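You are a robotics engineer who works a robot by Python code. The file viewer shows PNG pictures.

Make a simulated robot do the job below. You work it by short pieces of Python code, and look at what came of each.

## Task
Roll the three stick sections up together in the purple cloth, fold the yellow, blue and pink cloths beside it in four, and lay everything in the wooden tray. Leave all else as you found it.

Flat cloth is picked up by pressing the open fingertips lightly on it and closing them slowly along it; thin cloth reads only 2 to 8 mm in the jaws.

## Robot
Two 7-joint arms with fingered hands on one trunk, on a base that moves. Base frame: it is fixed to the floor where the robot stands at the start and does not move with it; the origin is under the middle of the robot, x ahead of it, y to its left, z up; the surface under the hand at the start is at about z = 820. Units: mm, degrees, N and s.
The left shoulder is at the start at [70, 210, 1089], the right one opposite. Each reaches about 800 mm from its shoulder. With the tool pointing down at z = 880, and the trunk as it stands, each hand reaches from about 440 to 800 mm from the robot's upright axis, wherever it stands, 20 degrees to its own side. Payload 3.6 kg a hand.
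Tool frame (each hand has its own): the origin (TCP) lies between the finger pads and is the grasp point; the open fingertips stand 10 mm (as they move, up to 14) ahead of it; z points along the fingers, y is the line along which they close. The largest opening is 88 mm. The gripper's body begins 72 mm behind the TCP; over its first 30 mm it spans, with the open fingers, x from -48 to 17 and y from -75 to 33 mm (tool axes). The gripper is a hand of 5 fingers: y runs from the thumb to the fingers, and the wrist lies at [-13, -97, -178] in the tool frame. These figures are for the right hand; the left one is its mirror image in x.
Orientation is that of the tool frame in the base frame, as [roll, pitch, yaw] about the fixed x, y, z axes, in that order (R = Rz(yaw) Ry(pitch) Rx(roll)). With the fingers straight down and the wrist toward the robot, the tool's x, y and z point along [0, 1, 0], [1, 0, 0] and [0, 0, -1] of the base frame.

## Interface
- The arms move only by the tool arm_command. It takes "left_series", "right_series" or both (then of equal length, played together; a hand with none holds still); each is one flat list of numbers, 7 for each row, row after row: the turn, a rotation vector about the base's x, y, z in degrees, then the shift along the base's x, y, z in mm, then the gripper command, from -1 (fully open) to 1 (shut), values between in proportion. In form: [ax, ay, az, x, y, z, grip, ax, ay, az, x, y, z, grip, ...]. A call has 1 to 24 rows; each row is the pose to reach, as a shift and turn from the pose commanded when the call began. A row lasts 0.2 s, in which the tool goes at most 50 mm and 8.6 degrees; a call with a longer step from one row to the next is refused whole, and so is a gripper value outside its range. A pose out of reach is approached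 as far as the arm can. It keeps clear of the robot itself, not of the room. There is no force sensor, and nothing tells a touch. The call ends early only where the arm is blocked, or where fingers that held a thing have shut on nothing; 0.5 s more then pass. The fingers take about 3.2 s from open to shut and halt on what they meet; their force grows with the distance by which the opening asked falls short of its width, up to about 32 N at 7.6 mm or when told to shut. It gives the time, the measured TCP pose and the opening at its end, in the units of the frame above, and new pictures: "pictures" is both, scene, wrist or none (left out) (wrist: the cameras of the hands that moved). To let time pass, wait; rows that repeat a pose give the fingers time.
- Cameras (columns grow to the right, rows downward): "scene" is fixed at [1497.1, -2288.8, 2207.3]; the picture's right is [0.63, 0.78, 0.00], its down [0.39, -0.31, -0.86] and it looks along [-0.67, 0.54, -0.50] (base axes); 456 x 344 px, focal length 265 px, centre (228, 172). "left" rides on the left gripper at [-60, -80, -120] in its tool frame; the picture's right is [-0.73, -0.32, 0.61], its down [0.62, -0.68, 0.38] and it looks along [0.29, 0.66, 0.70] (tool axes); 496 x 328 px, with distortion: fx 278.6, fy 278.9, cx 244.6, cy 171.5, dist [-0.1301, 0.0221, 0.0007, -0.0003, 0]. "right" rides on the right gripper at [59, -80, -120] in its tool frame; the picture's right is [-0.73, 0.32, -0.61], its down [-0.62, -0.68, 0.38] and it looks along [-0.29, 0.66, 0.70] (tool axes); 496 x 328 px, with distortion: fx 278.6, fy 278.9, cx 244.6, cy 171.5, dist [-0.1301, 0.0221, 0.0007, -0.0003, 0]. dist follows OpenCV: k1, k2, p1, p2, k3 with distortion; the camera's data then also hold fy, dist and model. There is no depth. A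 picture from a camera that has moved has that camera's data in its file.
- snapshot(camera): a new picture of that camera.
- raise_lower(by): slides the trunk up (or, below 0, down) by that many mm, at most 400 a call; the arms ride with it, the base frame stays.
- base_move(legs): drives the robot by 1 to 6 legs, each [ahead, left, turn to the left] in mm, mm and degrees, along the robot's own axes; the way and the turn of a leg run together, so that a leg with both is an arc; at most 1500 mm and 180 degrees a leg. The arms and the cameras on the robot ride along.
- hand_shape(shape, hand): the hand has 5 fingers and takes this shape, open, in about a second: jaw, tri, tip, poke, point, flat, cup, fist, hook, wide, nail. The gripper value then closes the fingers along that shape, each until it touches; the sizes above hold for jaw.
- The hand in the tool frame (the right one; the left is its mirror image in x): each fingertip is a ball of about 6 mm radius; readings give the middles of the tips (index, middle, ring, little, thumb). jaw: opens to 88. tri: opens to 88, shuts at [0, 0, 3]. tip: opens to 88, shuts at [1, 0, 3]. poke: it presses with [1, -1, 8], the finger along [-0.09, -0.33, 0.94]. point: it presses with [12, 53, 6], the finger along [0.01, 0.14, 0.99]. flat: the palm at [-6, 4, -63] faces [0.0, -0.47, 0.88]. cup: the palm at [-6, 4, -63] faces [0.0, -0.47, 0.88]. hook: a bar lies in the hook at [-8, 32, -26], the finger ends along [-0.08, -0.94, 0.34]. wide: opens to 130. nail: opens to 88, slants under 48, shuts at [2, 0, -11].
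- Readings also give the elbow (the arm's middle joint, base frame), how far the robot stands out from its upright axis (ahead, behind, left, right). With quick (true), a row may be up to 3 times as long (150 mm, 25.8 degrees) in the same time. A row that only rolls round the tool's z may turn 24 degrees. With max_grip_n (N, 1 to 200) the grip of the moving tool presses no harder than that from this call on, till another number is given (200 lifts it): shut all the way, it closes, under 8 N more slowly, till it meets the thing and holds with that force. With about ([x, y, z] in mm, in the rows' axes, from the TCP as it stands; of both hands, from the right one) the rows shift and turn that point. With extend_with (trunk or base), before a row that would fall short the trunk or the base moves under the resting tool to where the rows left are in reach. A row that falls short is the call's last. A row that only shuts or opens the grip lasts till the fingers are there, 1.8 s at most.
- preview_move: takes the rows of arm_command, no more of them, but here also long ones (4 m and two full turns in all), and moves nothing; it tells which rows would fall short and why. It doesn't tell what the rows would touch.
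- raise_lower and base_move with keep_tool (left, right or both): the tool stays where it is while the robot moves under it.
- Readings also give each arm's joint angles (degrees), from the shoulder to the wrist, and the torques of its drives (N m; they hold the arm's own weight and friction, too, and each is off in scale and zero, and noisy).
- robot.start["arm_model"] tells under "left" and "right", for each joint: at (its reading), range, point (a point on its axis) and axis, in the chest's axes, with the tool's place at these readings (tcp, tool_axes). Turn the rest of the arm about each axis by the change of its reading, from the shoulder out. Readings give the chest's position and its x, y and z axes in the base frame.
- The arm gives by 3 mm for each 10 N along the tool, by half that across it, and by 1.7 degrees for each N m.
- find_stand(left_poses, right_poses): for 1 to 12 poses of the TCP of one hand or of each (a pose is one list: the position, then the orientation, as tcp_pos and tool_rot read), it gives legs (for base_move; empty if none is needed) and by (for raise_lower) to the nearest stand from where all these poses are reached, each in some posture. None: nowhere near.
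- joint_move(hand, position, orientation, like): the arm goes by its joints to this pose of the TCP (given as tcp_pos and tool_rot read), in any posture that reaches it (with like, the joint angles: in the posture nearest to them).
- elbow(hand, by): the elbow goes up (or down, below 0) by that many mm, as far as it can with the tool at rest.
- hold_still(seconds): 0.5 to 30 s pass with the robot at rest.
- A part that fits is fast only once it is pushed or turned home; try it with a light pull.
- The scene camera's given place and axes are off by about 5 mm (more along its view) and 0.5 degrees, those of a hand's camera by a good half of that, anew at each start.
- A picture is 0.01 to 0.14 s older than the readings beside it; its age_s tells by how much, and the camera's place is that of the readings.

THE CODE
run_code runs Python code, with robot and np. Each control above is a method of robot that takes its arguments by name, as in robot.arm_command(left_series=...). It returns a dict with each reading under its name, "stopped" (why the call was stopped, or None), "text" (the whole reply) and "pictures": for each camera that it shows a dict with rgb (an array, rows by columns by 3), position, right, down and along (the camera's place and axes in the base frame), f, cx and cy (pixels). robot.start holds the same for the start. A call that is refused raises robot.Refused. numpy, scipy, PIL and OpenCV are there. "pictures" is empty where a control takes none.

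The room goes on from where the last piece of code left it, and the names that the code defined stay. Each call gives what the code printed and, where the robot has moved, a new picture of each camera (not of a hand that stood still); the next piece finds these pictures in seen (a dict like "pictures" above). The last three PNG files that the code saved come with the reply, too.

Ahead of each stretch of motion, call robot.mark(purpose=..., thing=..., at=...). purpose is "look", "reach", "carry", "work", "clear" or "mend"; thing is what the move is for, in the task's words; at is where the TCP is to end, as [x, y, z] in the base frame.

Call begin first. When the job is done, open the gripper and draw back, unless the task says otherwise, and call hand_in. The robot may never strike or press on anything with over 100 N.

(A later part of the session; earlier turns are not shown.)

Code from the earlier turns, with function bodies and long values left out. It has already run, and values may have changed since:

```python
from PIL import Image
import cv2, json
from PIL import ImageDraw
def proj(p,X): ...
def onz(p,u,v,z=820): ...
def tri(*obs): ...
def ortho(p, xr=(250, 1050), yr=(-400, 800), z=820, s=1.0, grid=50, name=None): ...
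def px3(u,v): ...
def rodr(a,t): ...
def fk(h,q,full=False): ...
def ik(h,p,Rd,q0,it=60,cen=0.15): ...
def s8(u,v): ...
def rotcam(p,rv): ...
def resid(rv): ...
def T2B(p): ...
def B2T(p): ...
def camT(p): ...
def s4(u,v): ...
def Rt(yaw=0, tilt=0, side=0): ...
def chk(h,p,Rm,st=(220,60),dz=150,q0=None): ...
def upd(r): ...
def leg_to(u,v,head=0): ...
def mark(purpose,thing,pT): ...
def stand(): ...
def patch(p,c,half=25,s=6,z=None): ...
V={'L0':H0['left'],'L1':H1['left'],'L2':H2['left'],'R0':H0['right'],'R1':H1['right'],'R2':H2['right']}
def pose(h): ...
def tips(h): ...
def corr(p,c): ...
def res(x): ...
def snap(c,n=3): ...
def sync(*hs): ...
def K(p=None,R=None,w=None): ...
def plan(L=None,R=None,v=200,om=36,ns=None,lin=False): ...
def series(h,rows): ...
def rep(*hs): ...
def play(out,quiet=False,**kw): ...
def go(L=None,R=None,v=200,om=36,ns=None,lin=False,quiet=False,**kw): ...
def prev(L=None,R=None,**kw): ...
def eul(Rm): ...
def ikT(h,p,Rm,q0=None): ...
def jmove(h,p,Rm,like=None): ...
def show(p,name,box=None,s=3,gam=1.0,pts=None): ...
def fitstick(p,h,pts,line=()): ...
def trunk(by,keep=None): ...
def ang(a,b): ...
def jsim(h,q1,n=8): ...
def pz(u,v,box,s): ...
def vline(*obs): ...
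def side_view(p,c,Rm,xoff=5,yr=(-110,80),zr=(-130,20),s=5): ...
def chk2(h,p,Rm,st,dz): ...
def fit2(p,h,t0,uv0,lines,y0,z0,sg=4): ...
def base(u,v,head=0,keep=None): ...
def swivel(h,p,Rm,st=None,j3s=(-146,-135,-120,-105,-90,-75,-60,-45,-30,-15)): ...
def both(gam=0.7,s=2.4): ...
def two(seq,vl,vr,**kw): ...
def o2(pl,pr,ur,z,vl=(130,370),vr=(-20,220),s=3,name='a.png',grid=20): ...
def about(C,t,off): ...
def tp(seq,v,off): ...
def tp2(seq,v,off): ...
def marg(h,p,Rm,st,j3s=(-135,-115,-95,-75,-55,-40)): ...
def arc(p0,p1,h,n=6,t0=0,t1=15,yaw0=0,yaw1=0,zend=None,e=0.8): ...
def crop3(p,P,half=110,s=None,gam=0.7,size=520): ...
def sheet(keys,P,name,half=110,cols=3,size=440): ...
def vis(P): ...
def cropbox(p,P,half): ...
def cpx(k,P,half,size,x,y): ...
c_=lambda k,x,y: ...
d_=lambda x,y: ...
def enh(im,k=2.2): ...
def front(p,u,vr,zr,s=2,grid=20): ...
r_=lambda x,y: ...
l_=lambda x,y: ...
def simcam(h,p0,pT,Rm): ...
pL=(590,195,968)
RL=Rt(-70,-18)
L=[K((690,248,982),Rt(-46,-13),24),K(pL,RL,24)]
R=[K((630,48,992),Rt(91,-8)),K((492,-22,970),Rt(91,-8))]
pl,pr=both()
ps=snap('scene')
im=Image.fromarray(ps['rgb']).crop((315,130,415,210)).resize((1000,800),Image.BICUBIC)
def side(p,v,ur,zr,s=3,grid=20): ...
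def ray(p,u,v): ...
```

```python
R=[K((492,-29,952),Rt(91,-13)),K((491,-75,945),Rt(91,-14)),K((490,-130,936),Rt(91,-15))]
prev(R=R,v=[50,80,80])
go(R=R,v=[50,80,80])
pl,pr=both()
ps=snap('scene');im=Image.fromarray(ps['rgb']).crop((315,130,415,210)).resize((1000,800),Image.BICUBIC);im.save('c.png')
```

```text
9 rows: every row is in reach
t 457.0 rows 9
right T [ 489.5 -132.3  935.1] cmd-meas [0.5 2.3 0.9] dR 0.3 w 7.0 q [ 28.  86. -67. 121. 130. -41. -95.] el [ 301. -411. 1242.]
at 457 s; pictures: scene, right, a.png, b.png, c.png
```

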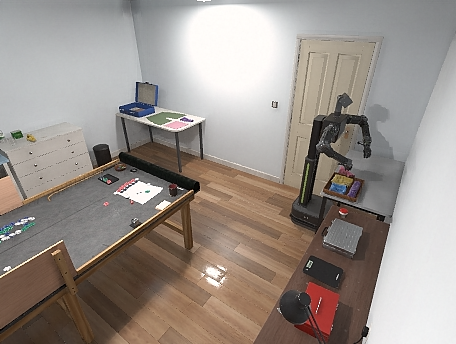

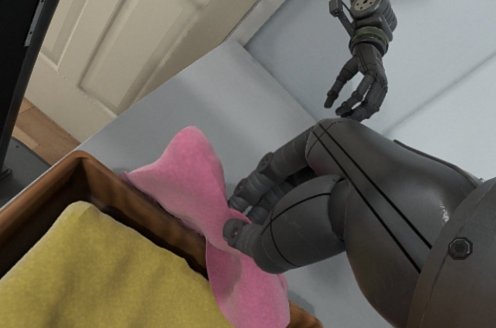

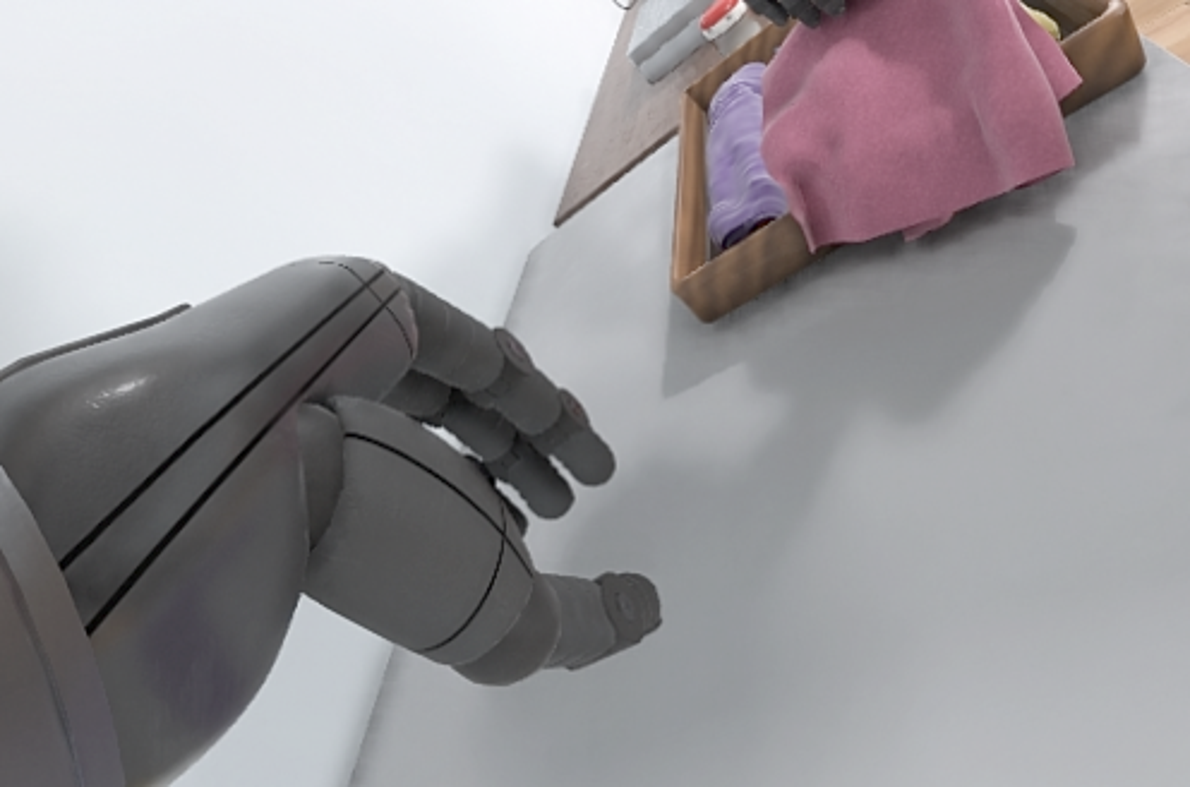

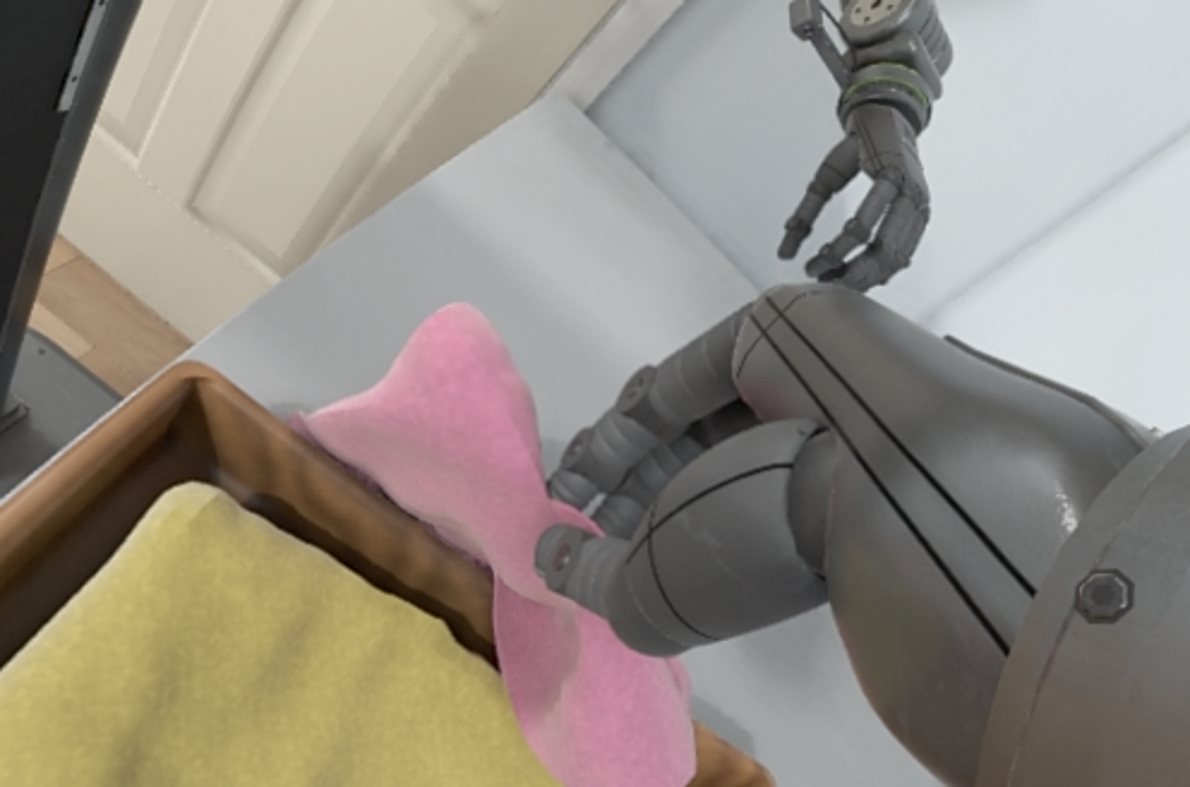

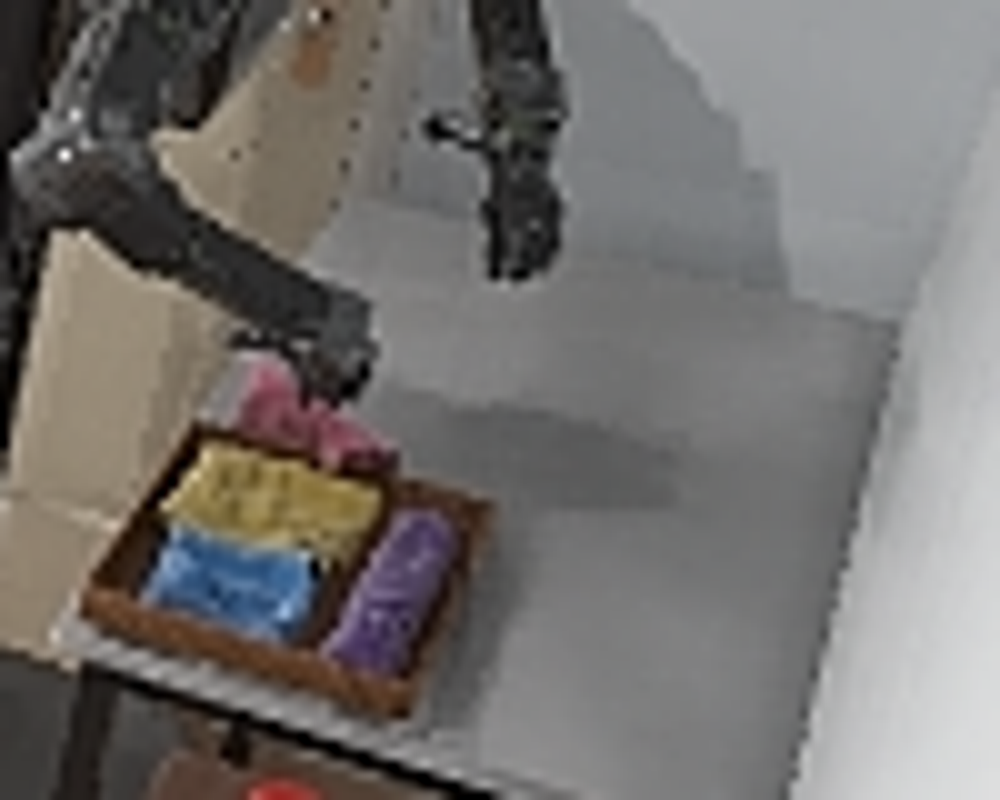

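```python
pr=snap('right',5);pl=snap('left',5);ps=snap('scene',8)
def big(p,box,s,gam=0.75):
    im=Image.fromarray((255*(p['rgb']/255.)**gam).astype(np.uint8)).crop(box);return im.resize((int(im.width*s),int(im.height*s)),Image.BICUBIC)
big(pr,(110,110,340,328),4.5).save('a.png');big(pl,(290,0,480,125),6).save('b.png');big(ps,(332,158,362,186),32).save('c.png')
for z in(870,885,900,915): print(z,[onz(pr,*q,z).round().tolist() for q in[(206,240),(208,275),(228,323),(241,265),(289,320)]])
```

```text
870 [[505.0, -95.0, 870.0], [516.0, -121.0, 870.0], [543.0, -146.0, 870.0], [543.0, -95.0, 870.0], [605.0, -115.0, 870.0]]
885 [[498.0, -108.0, 885.0], [508.0, -132.0, 885.0], [533.0, -155.0, 885.0], [533.0, -108.0, 885.0], [589.0, -127.0, 885.0]]
900 [[491.0, -122.0, 900.0], [501.0, -144.0, 900.0], [522.0, -164.0, 900.0], [523.0, -122.0, 900.0], [573.0, -138.0, 900.0]]
915 [[485.0, -135.0, 915.0], [493.0, -155.0, 915.0], [512.0, -172.0, 915.0], [512.0, -135.0, 915.0], [557.0, -150.0, 915.0]]
at 457 s; pictures: a.png, b.png, c.png
```

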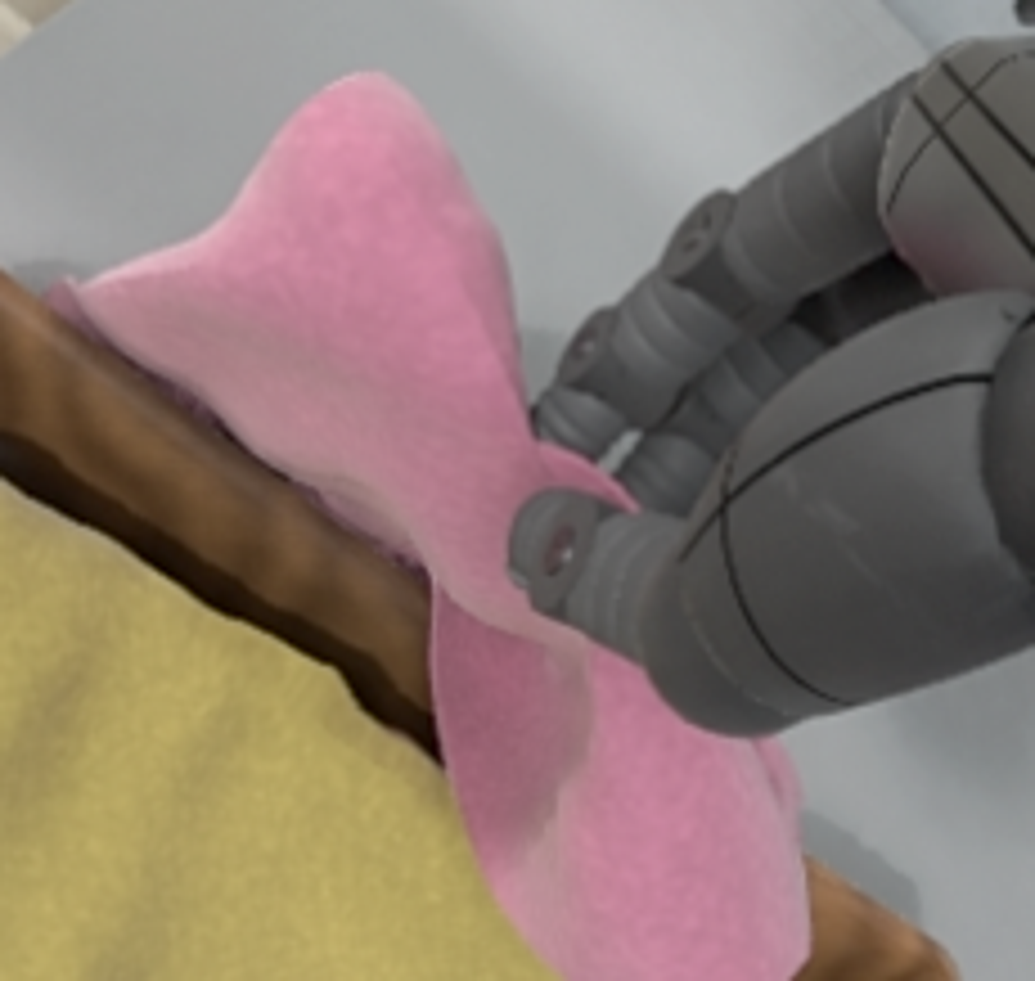

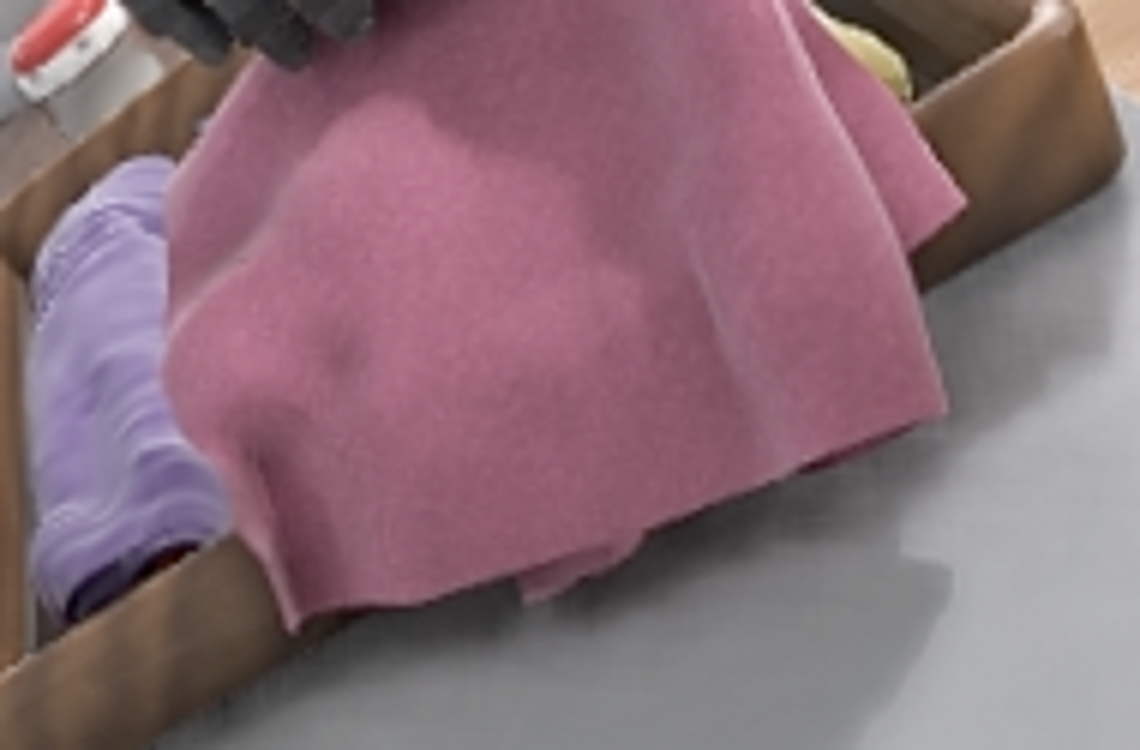

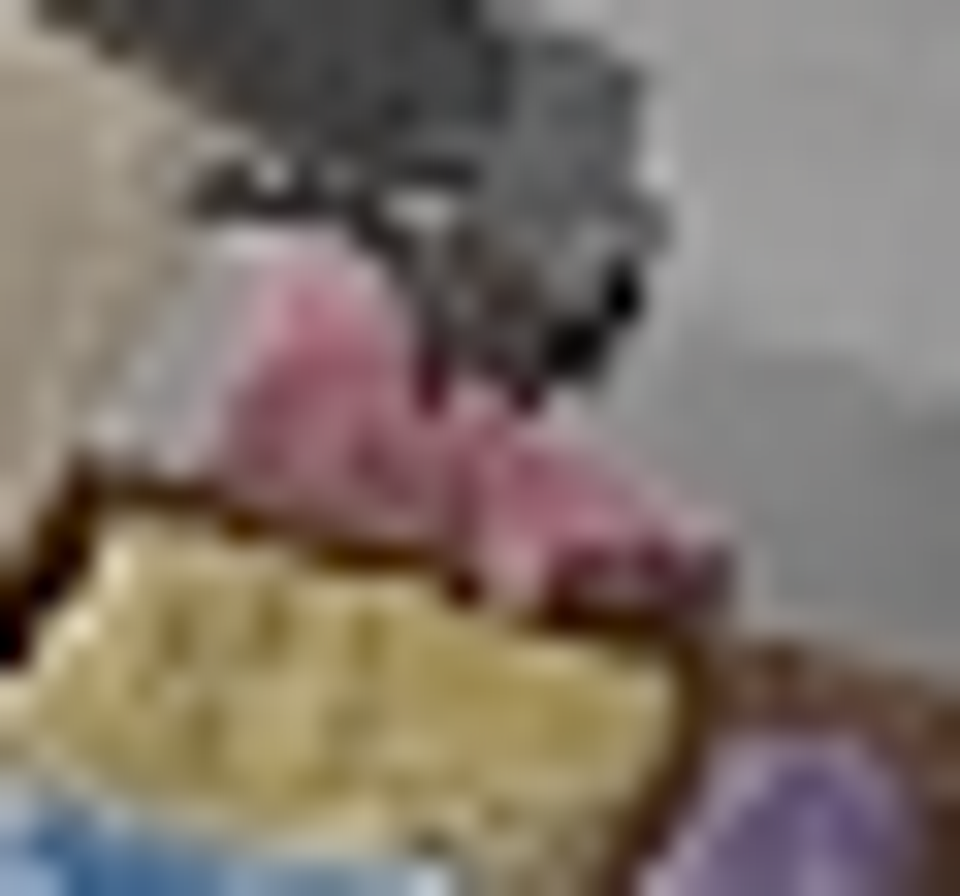

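```python
for z in(850,860,870,880,890,900): 
    X=onz(ps,347.6,176.4,z);print(z,X.round(),proj(pr,X).round())
print('tcp in scene',proj(ps,pose('right')[0]), 'rim',proj(ps,np.array([[400,-90,865],[505,-90,865],[570,-90,865],[670,-90,865]])))
print('yellow corner',proj(ps,np.array([[407,-110,845],[568,-110,845]])))
Image.fromarray(np.hstack([side(ps,-120,(380,680),(820,1000),s=3)])).save('a.png')
ortho(pr,(380,680),(-240,-20),865,s=3,grid=20,name='b.png')
```

```text
850 [ 525. -101.  850.] [208. 268.]
860 [ 527. -120.  860.] [211. 284.]
870 [ 529. -138.  870.] [216. 303.]
880 [ 531. -157.  880.] [221. 326.]
890 [ 533. -175.  890.] [227. 353.]
900 [ 535. -194.  900.] [235. 387.]
tcp in scene [345.2 169.2] rim [[335.4 170.8]
 [346.2 174. ]
 [353.1 176.1]
 [364.  179.3]]
yellow corner [[335.1 173.5]
 [351.8 178.6]]
at 457 s; pictures: a.png, b.png
```

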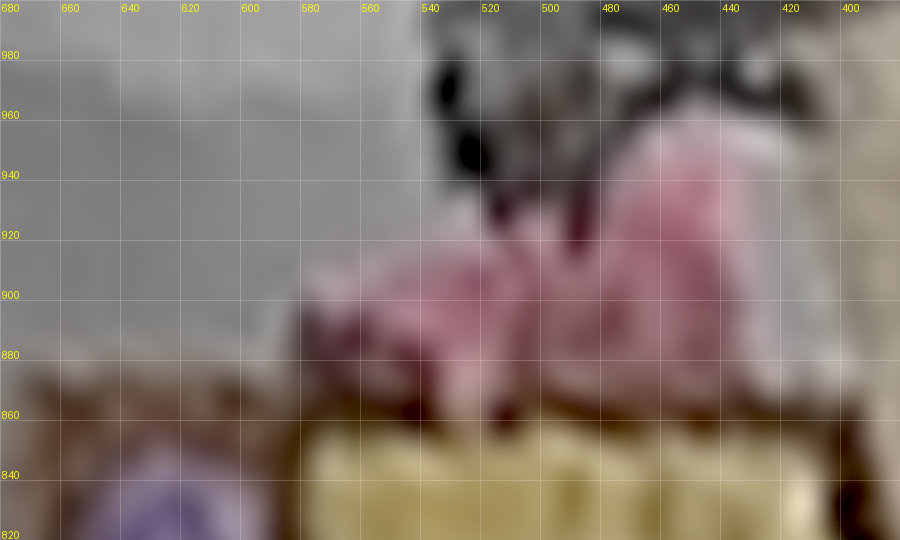

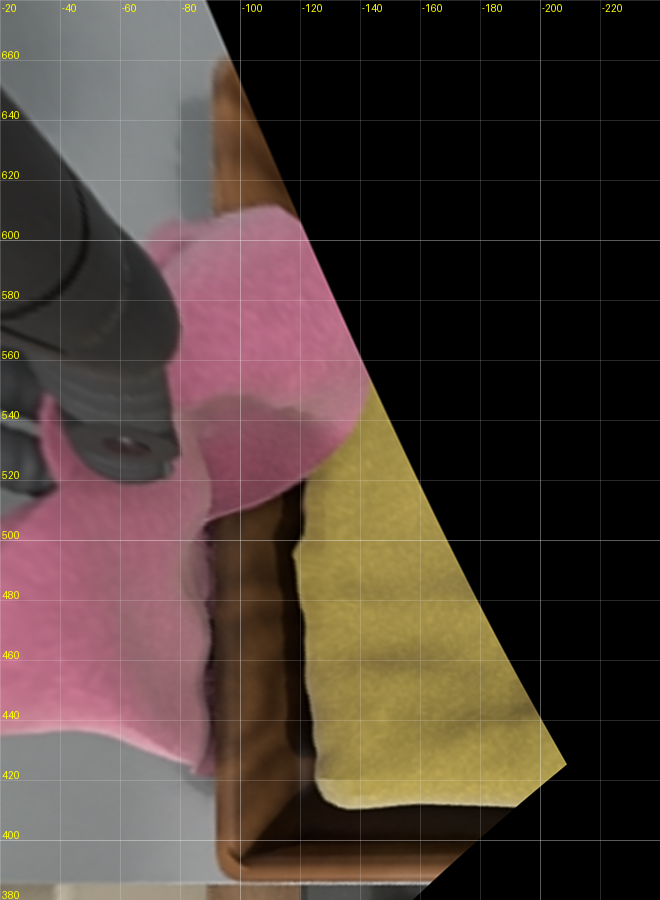

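```python
R=[K((489,-160,922),Rt(91,-15)),K((488,-195,903),Rt(91,-15))]
prev(R=R,v=70)
go(R=R,v=70)
pl,pr=both()
ps=snap('scene',8);big(ps,(328,160,362,192),28).save('c.png')
```

```text
6 rows: every row is in reach
t 459.0 rows 6
right T [ 487.9 -197.5  902.1] cmd-meas [0.1 2.5 0.9] dR 0.3 w 7.0 q [  24.   87.  -68.  108.  141.  -48. -113.] el [ 296. -413. 1244.]
at 459 s; pictures: scene, right, a.png, b.png, c.png
```

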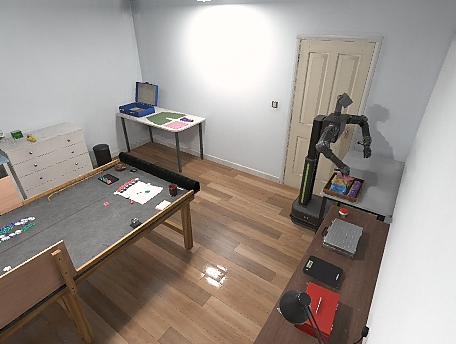

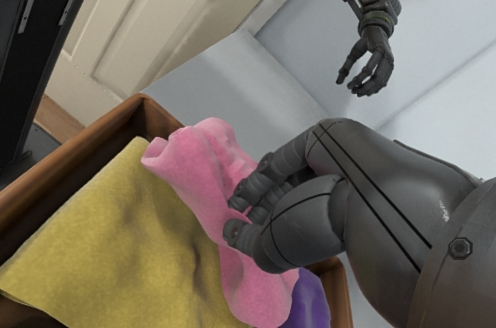

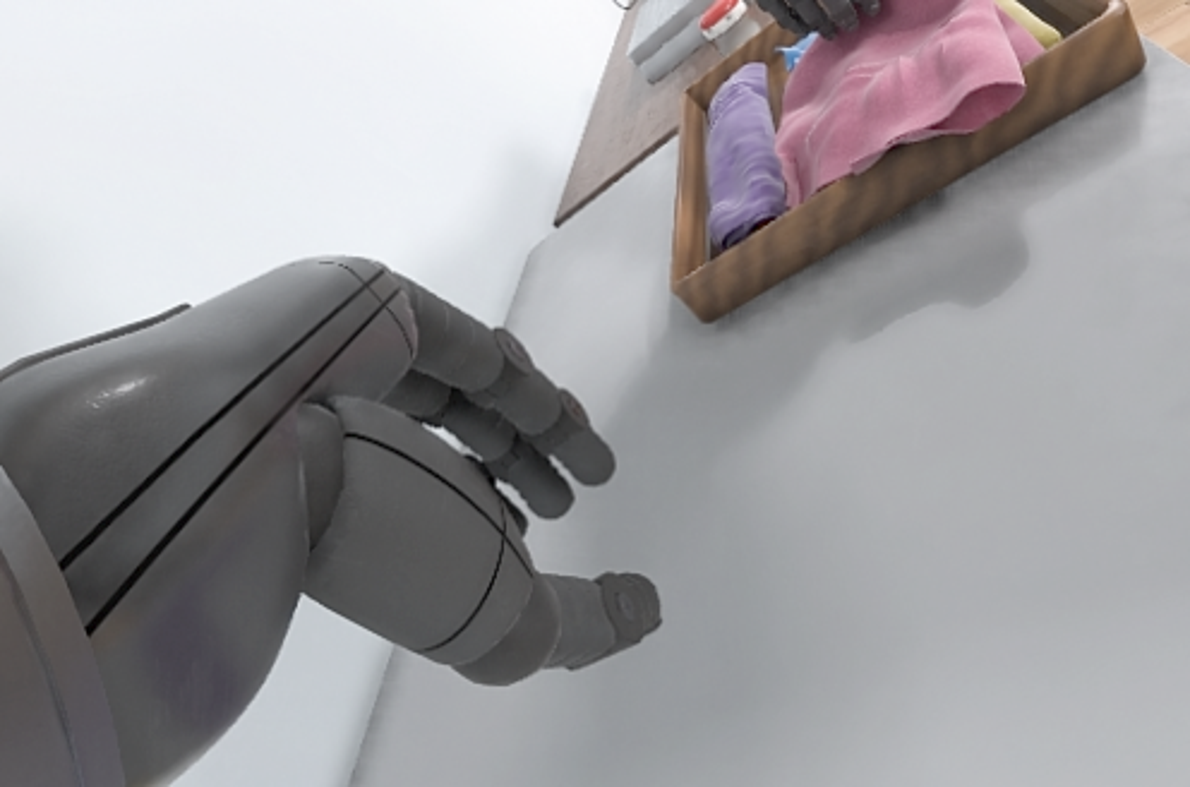

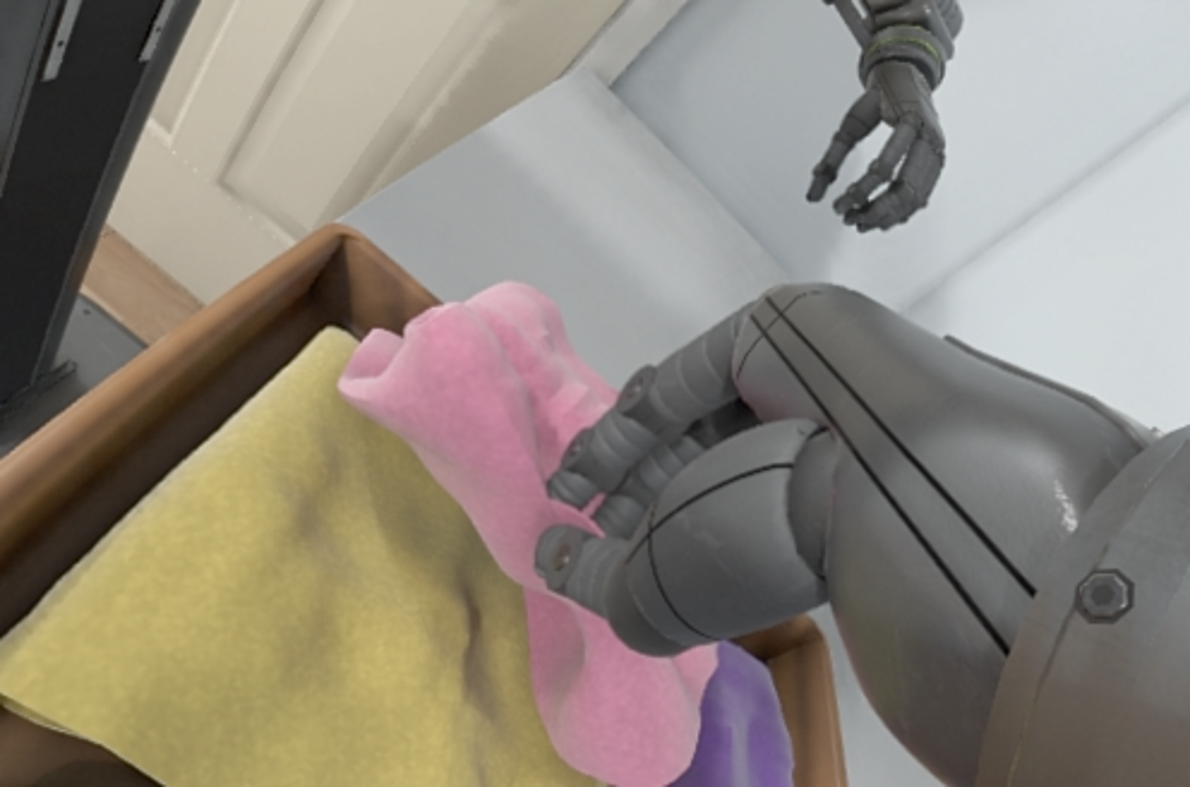

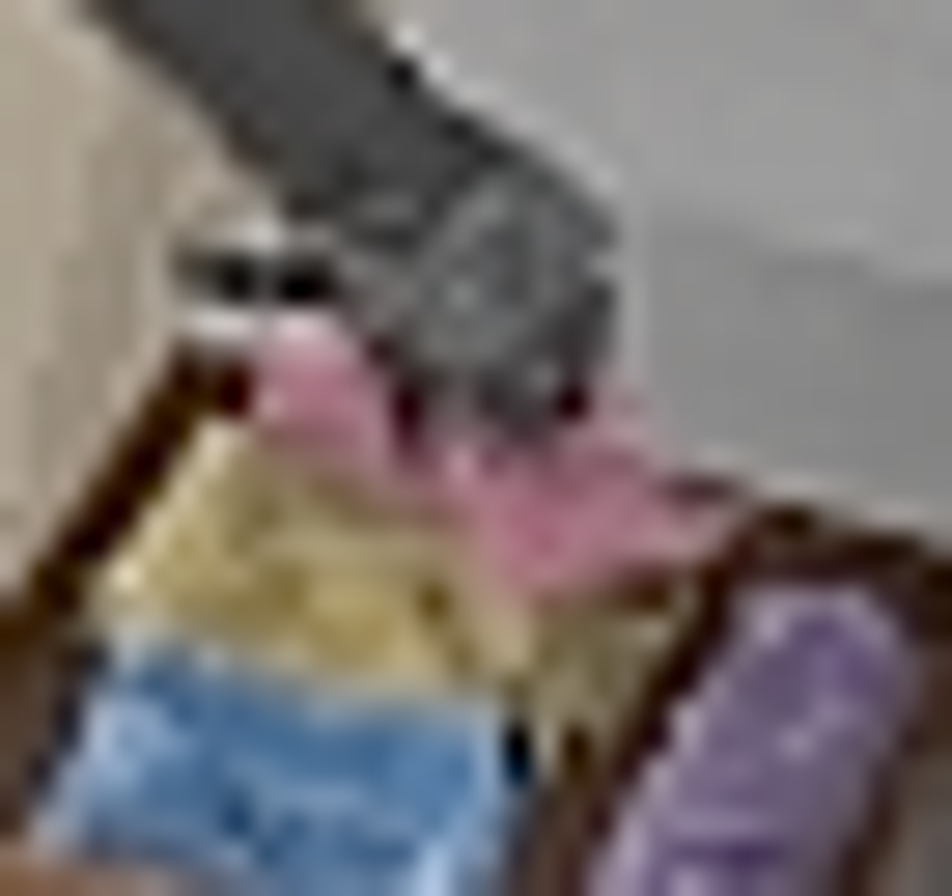

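```python
R=[K((486,-222,889),Rt(91,-15)),K((485,-243,877),Rt(91,-15))]
prev(R=R,v=70)
go(R=R,v=70)
pl,pr=both()
ps=snap('scene',8);big(ps,(328,160,362,192),28).save('c.png')
```

```text
5 rows: every row is in reach
t 460.6 rows 5
right T [ 484.5 -245.5  875.9] cmd-meas [0.5 2.5 1.1] dR 0.3 w 7.0 q [  21.   86.  -68.   97.  146.  -55. -123.] el [ 297. -411. 1235.]
at 461 s; pictures: scene, right, a.png, b.png, c.png
```

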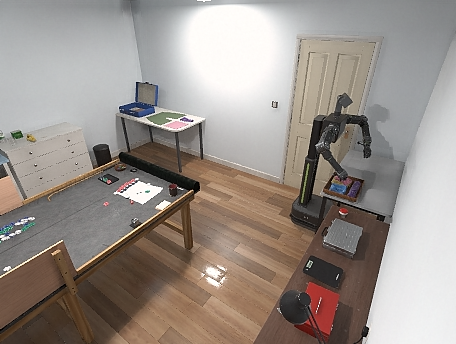

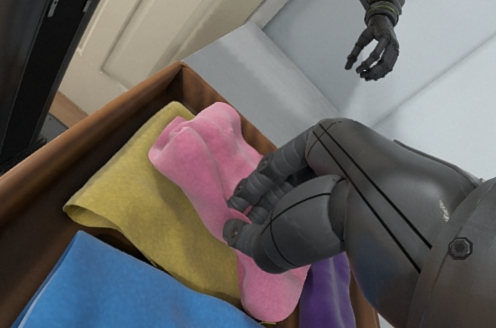

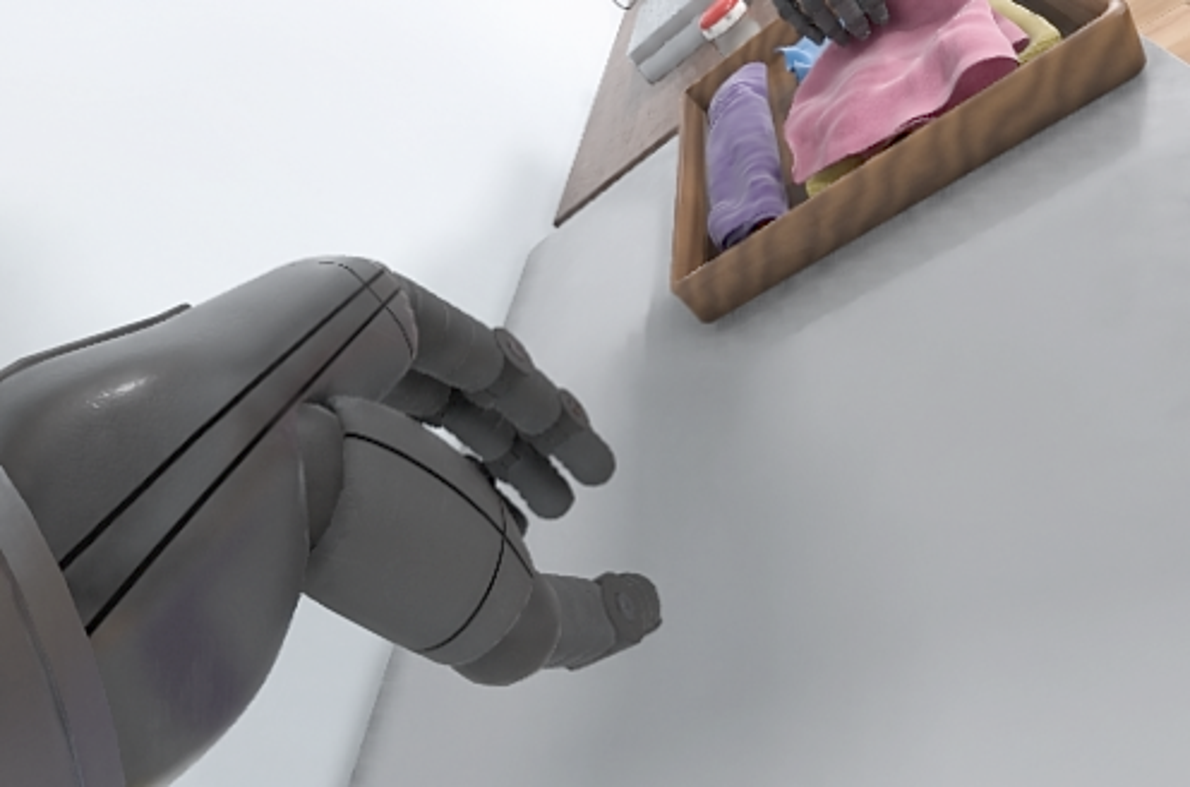

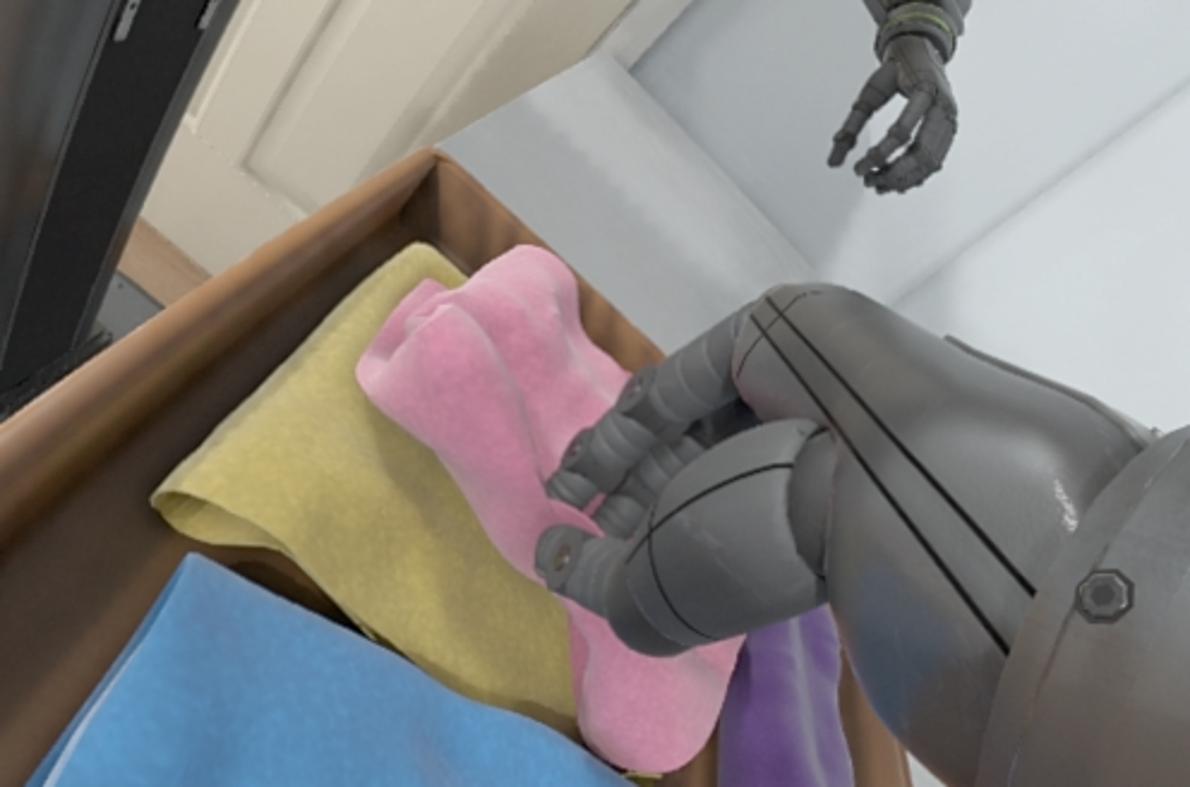

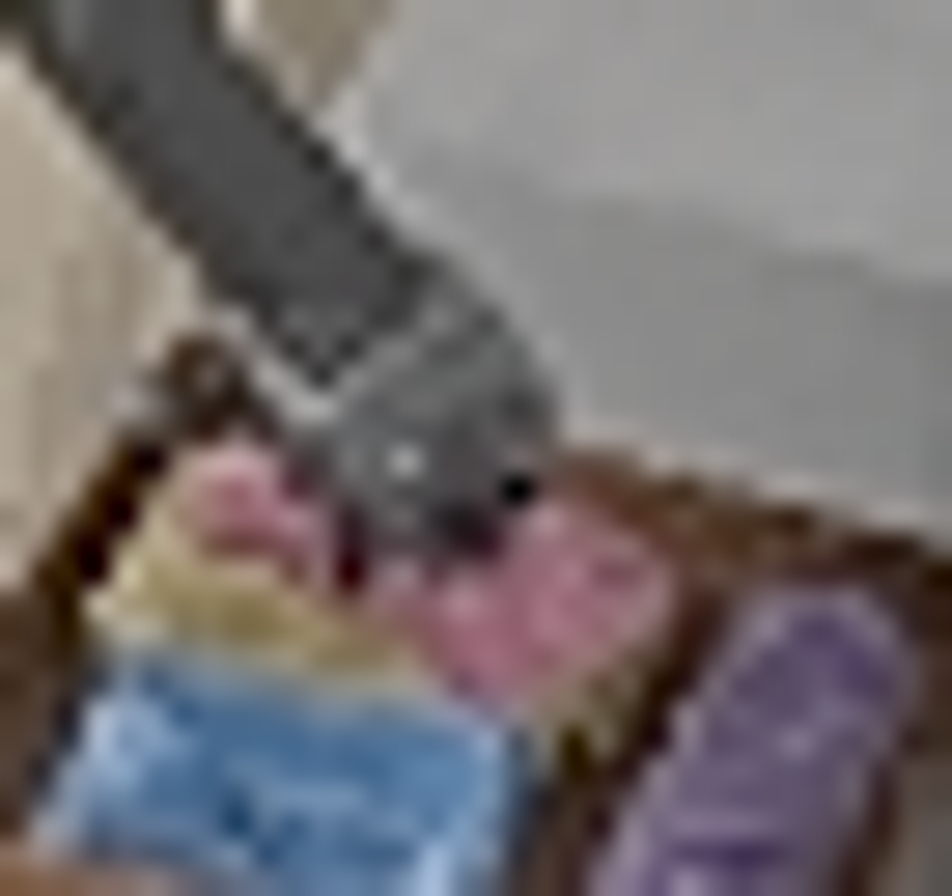

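```python
R=[K((486,-247,905),Rt(91,-12),26),K((500,-235,945),Rt(86,4),26),K((520,-215,985),Rt(80,20),26)]
prev(R=R,v=120)
mark('clear','pink cloth',(520,-215,985))
go(R=[K(None,None,24)],ns=[4],lin=True)
go(R=R,v=120)
pl,pr=both()
ortho(pr,(380,690),(-400,-60),855,s=3,grid=20,name='c.png')
```

```text
8 rows: every row is in reach
t 462.3 rows 4
right T [ 484.1 -245.7  876.3] cmd-meas [0.9 2.7 0.7] dR 0.2 w 22.7 q [  21.   86.  -68.   97.  146.  -55. -124.] el [ 297. -411. 1236.]
t 464.5 rows 8
right T [ 519.8 -217.7  984. ] cmd-meas [0.2 2.7 1. ] dR 0.1 w 25.7 q [ 29.  90. -49. 130.  89. -62. -43.] el [ 297. -414. 1268.]
at 464 s; pictures: scene, right, a.png, b.png, c.png
```

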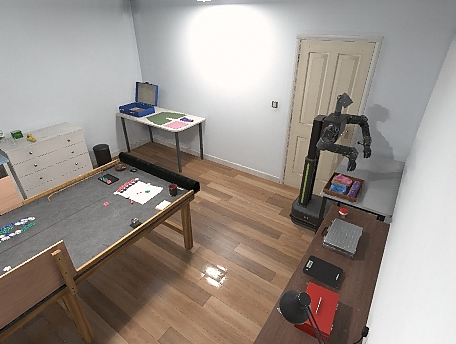

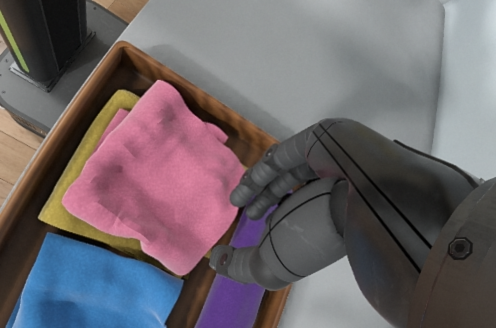

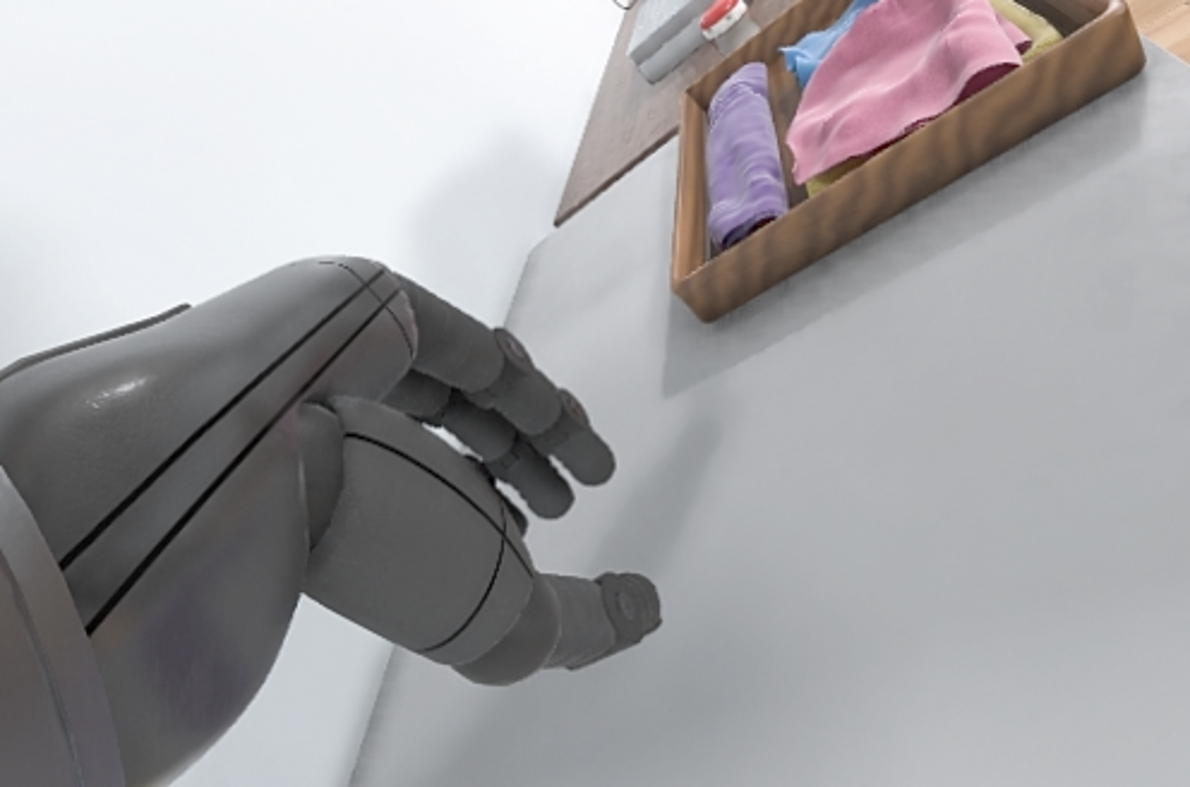

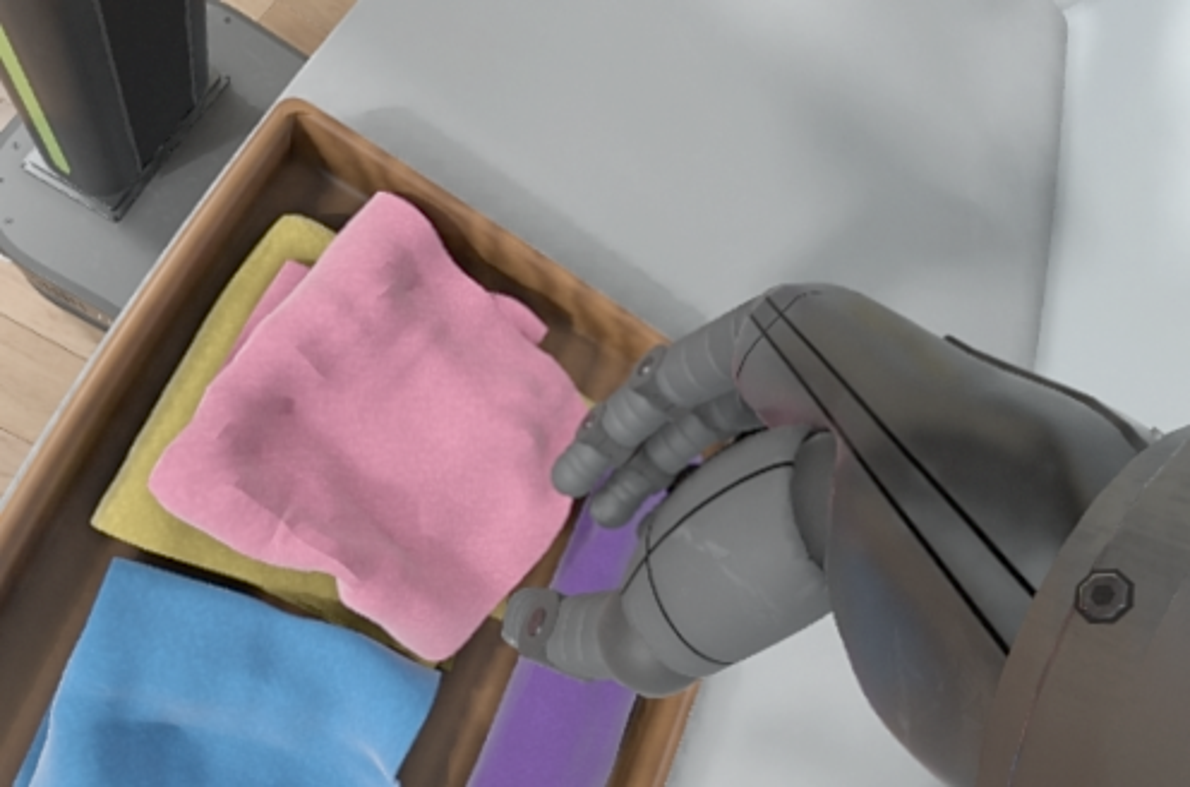

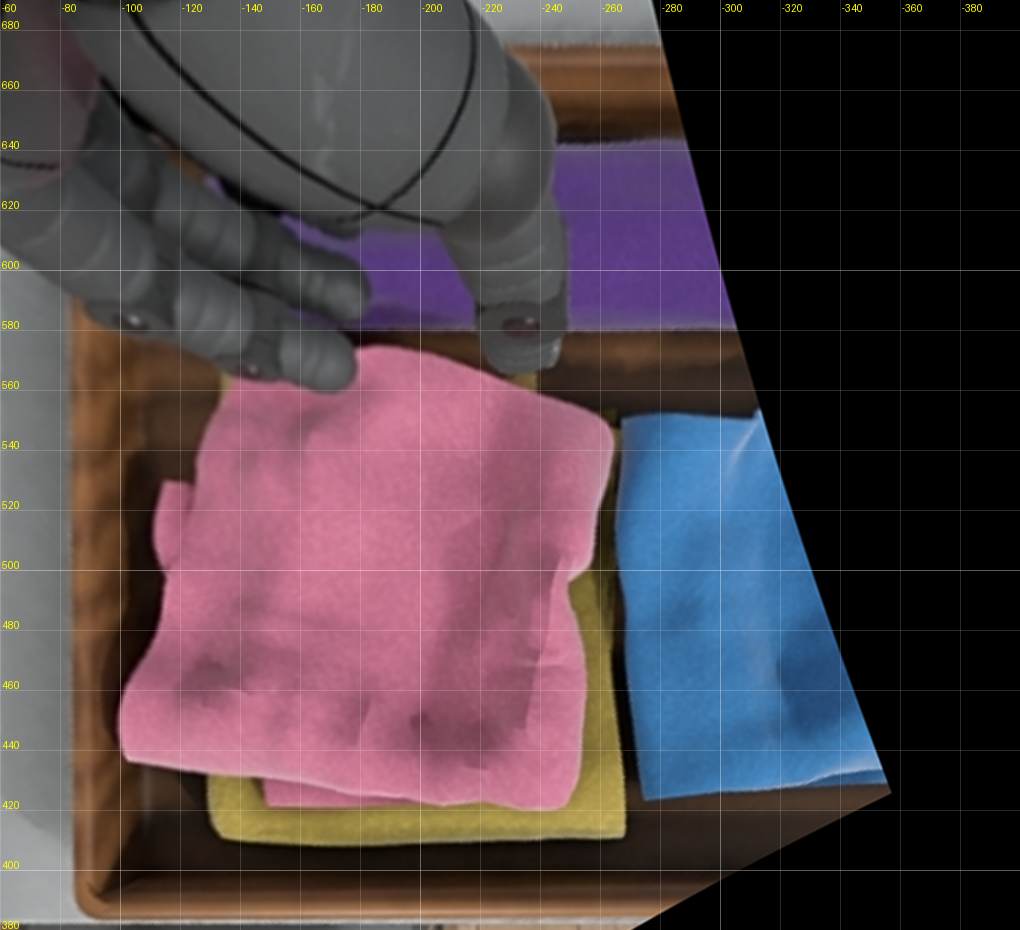

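```python
pr=snap('right',8);pl=snap('left',10);ps=snap('scene',10);V['pinkin']=(pl,pr,ps)
big(pr,(30,55,270,295),4.5,gam=0.9).save('a.png');big(pl,(315,0,455,95),9,gam=0.9).save('b.png');big(ps,(322,166,368,204),24).save('c.png')
```

```text
at 464 s; pictures: a.png, b.png, c.png
```

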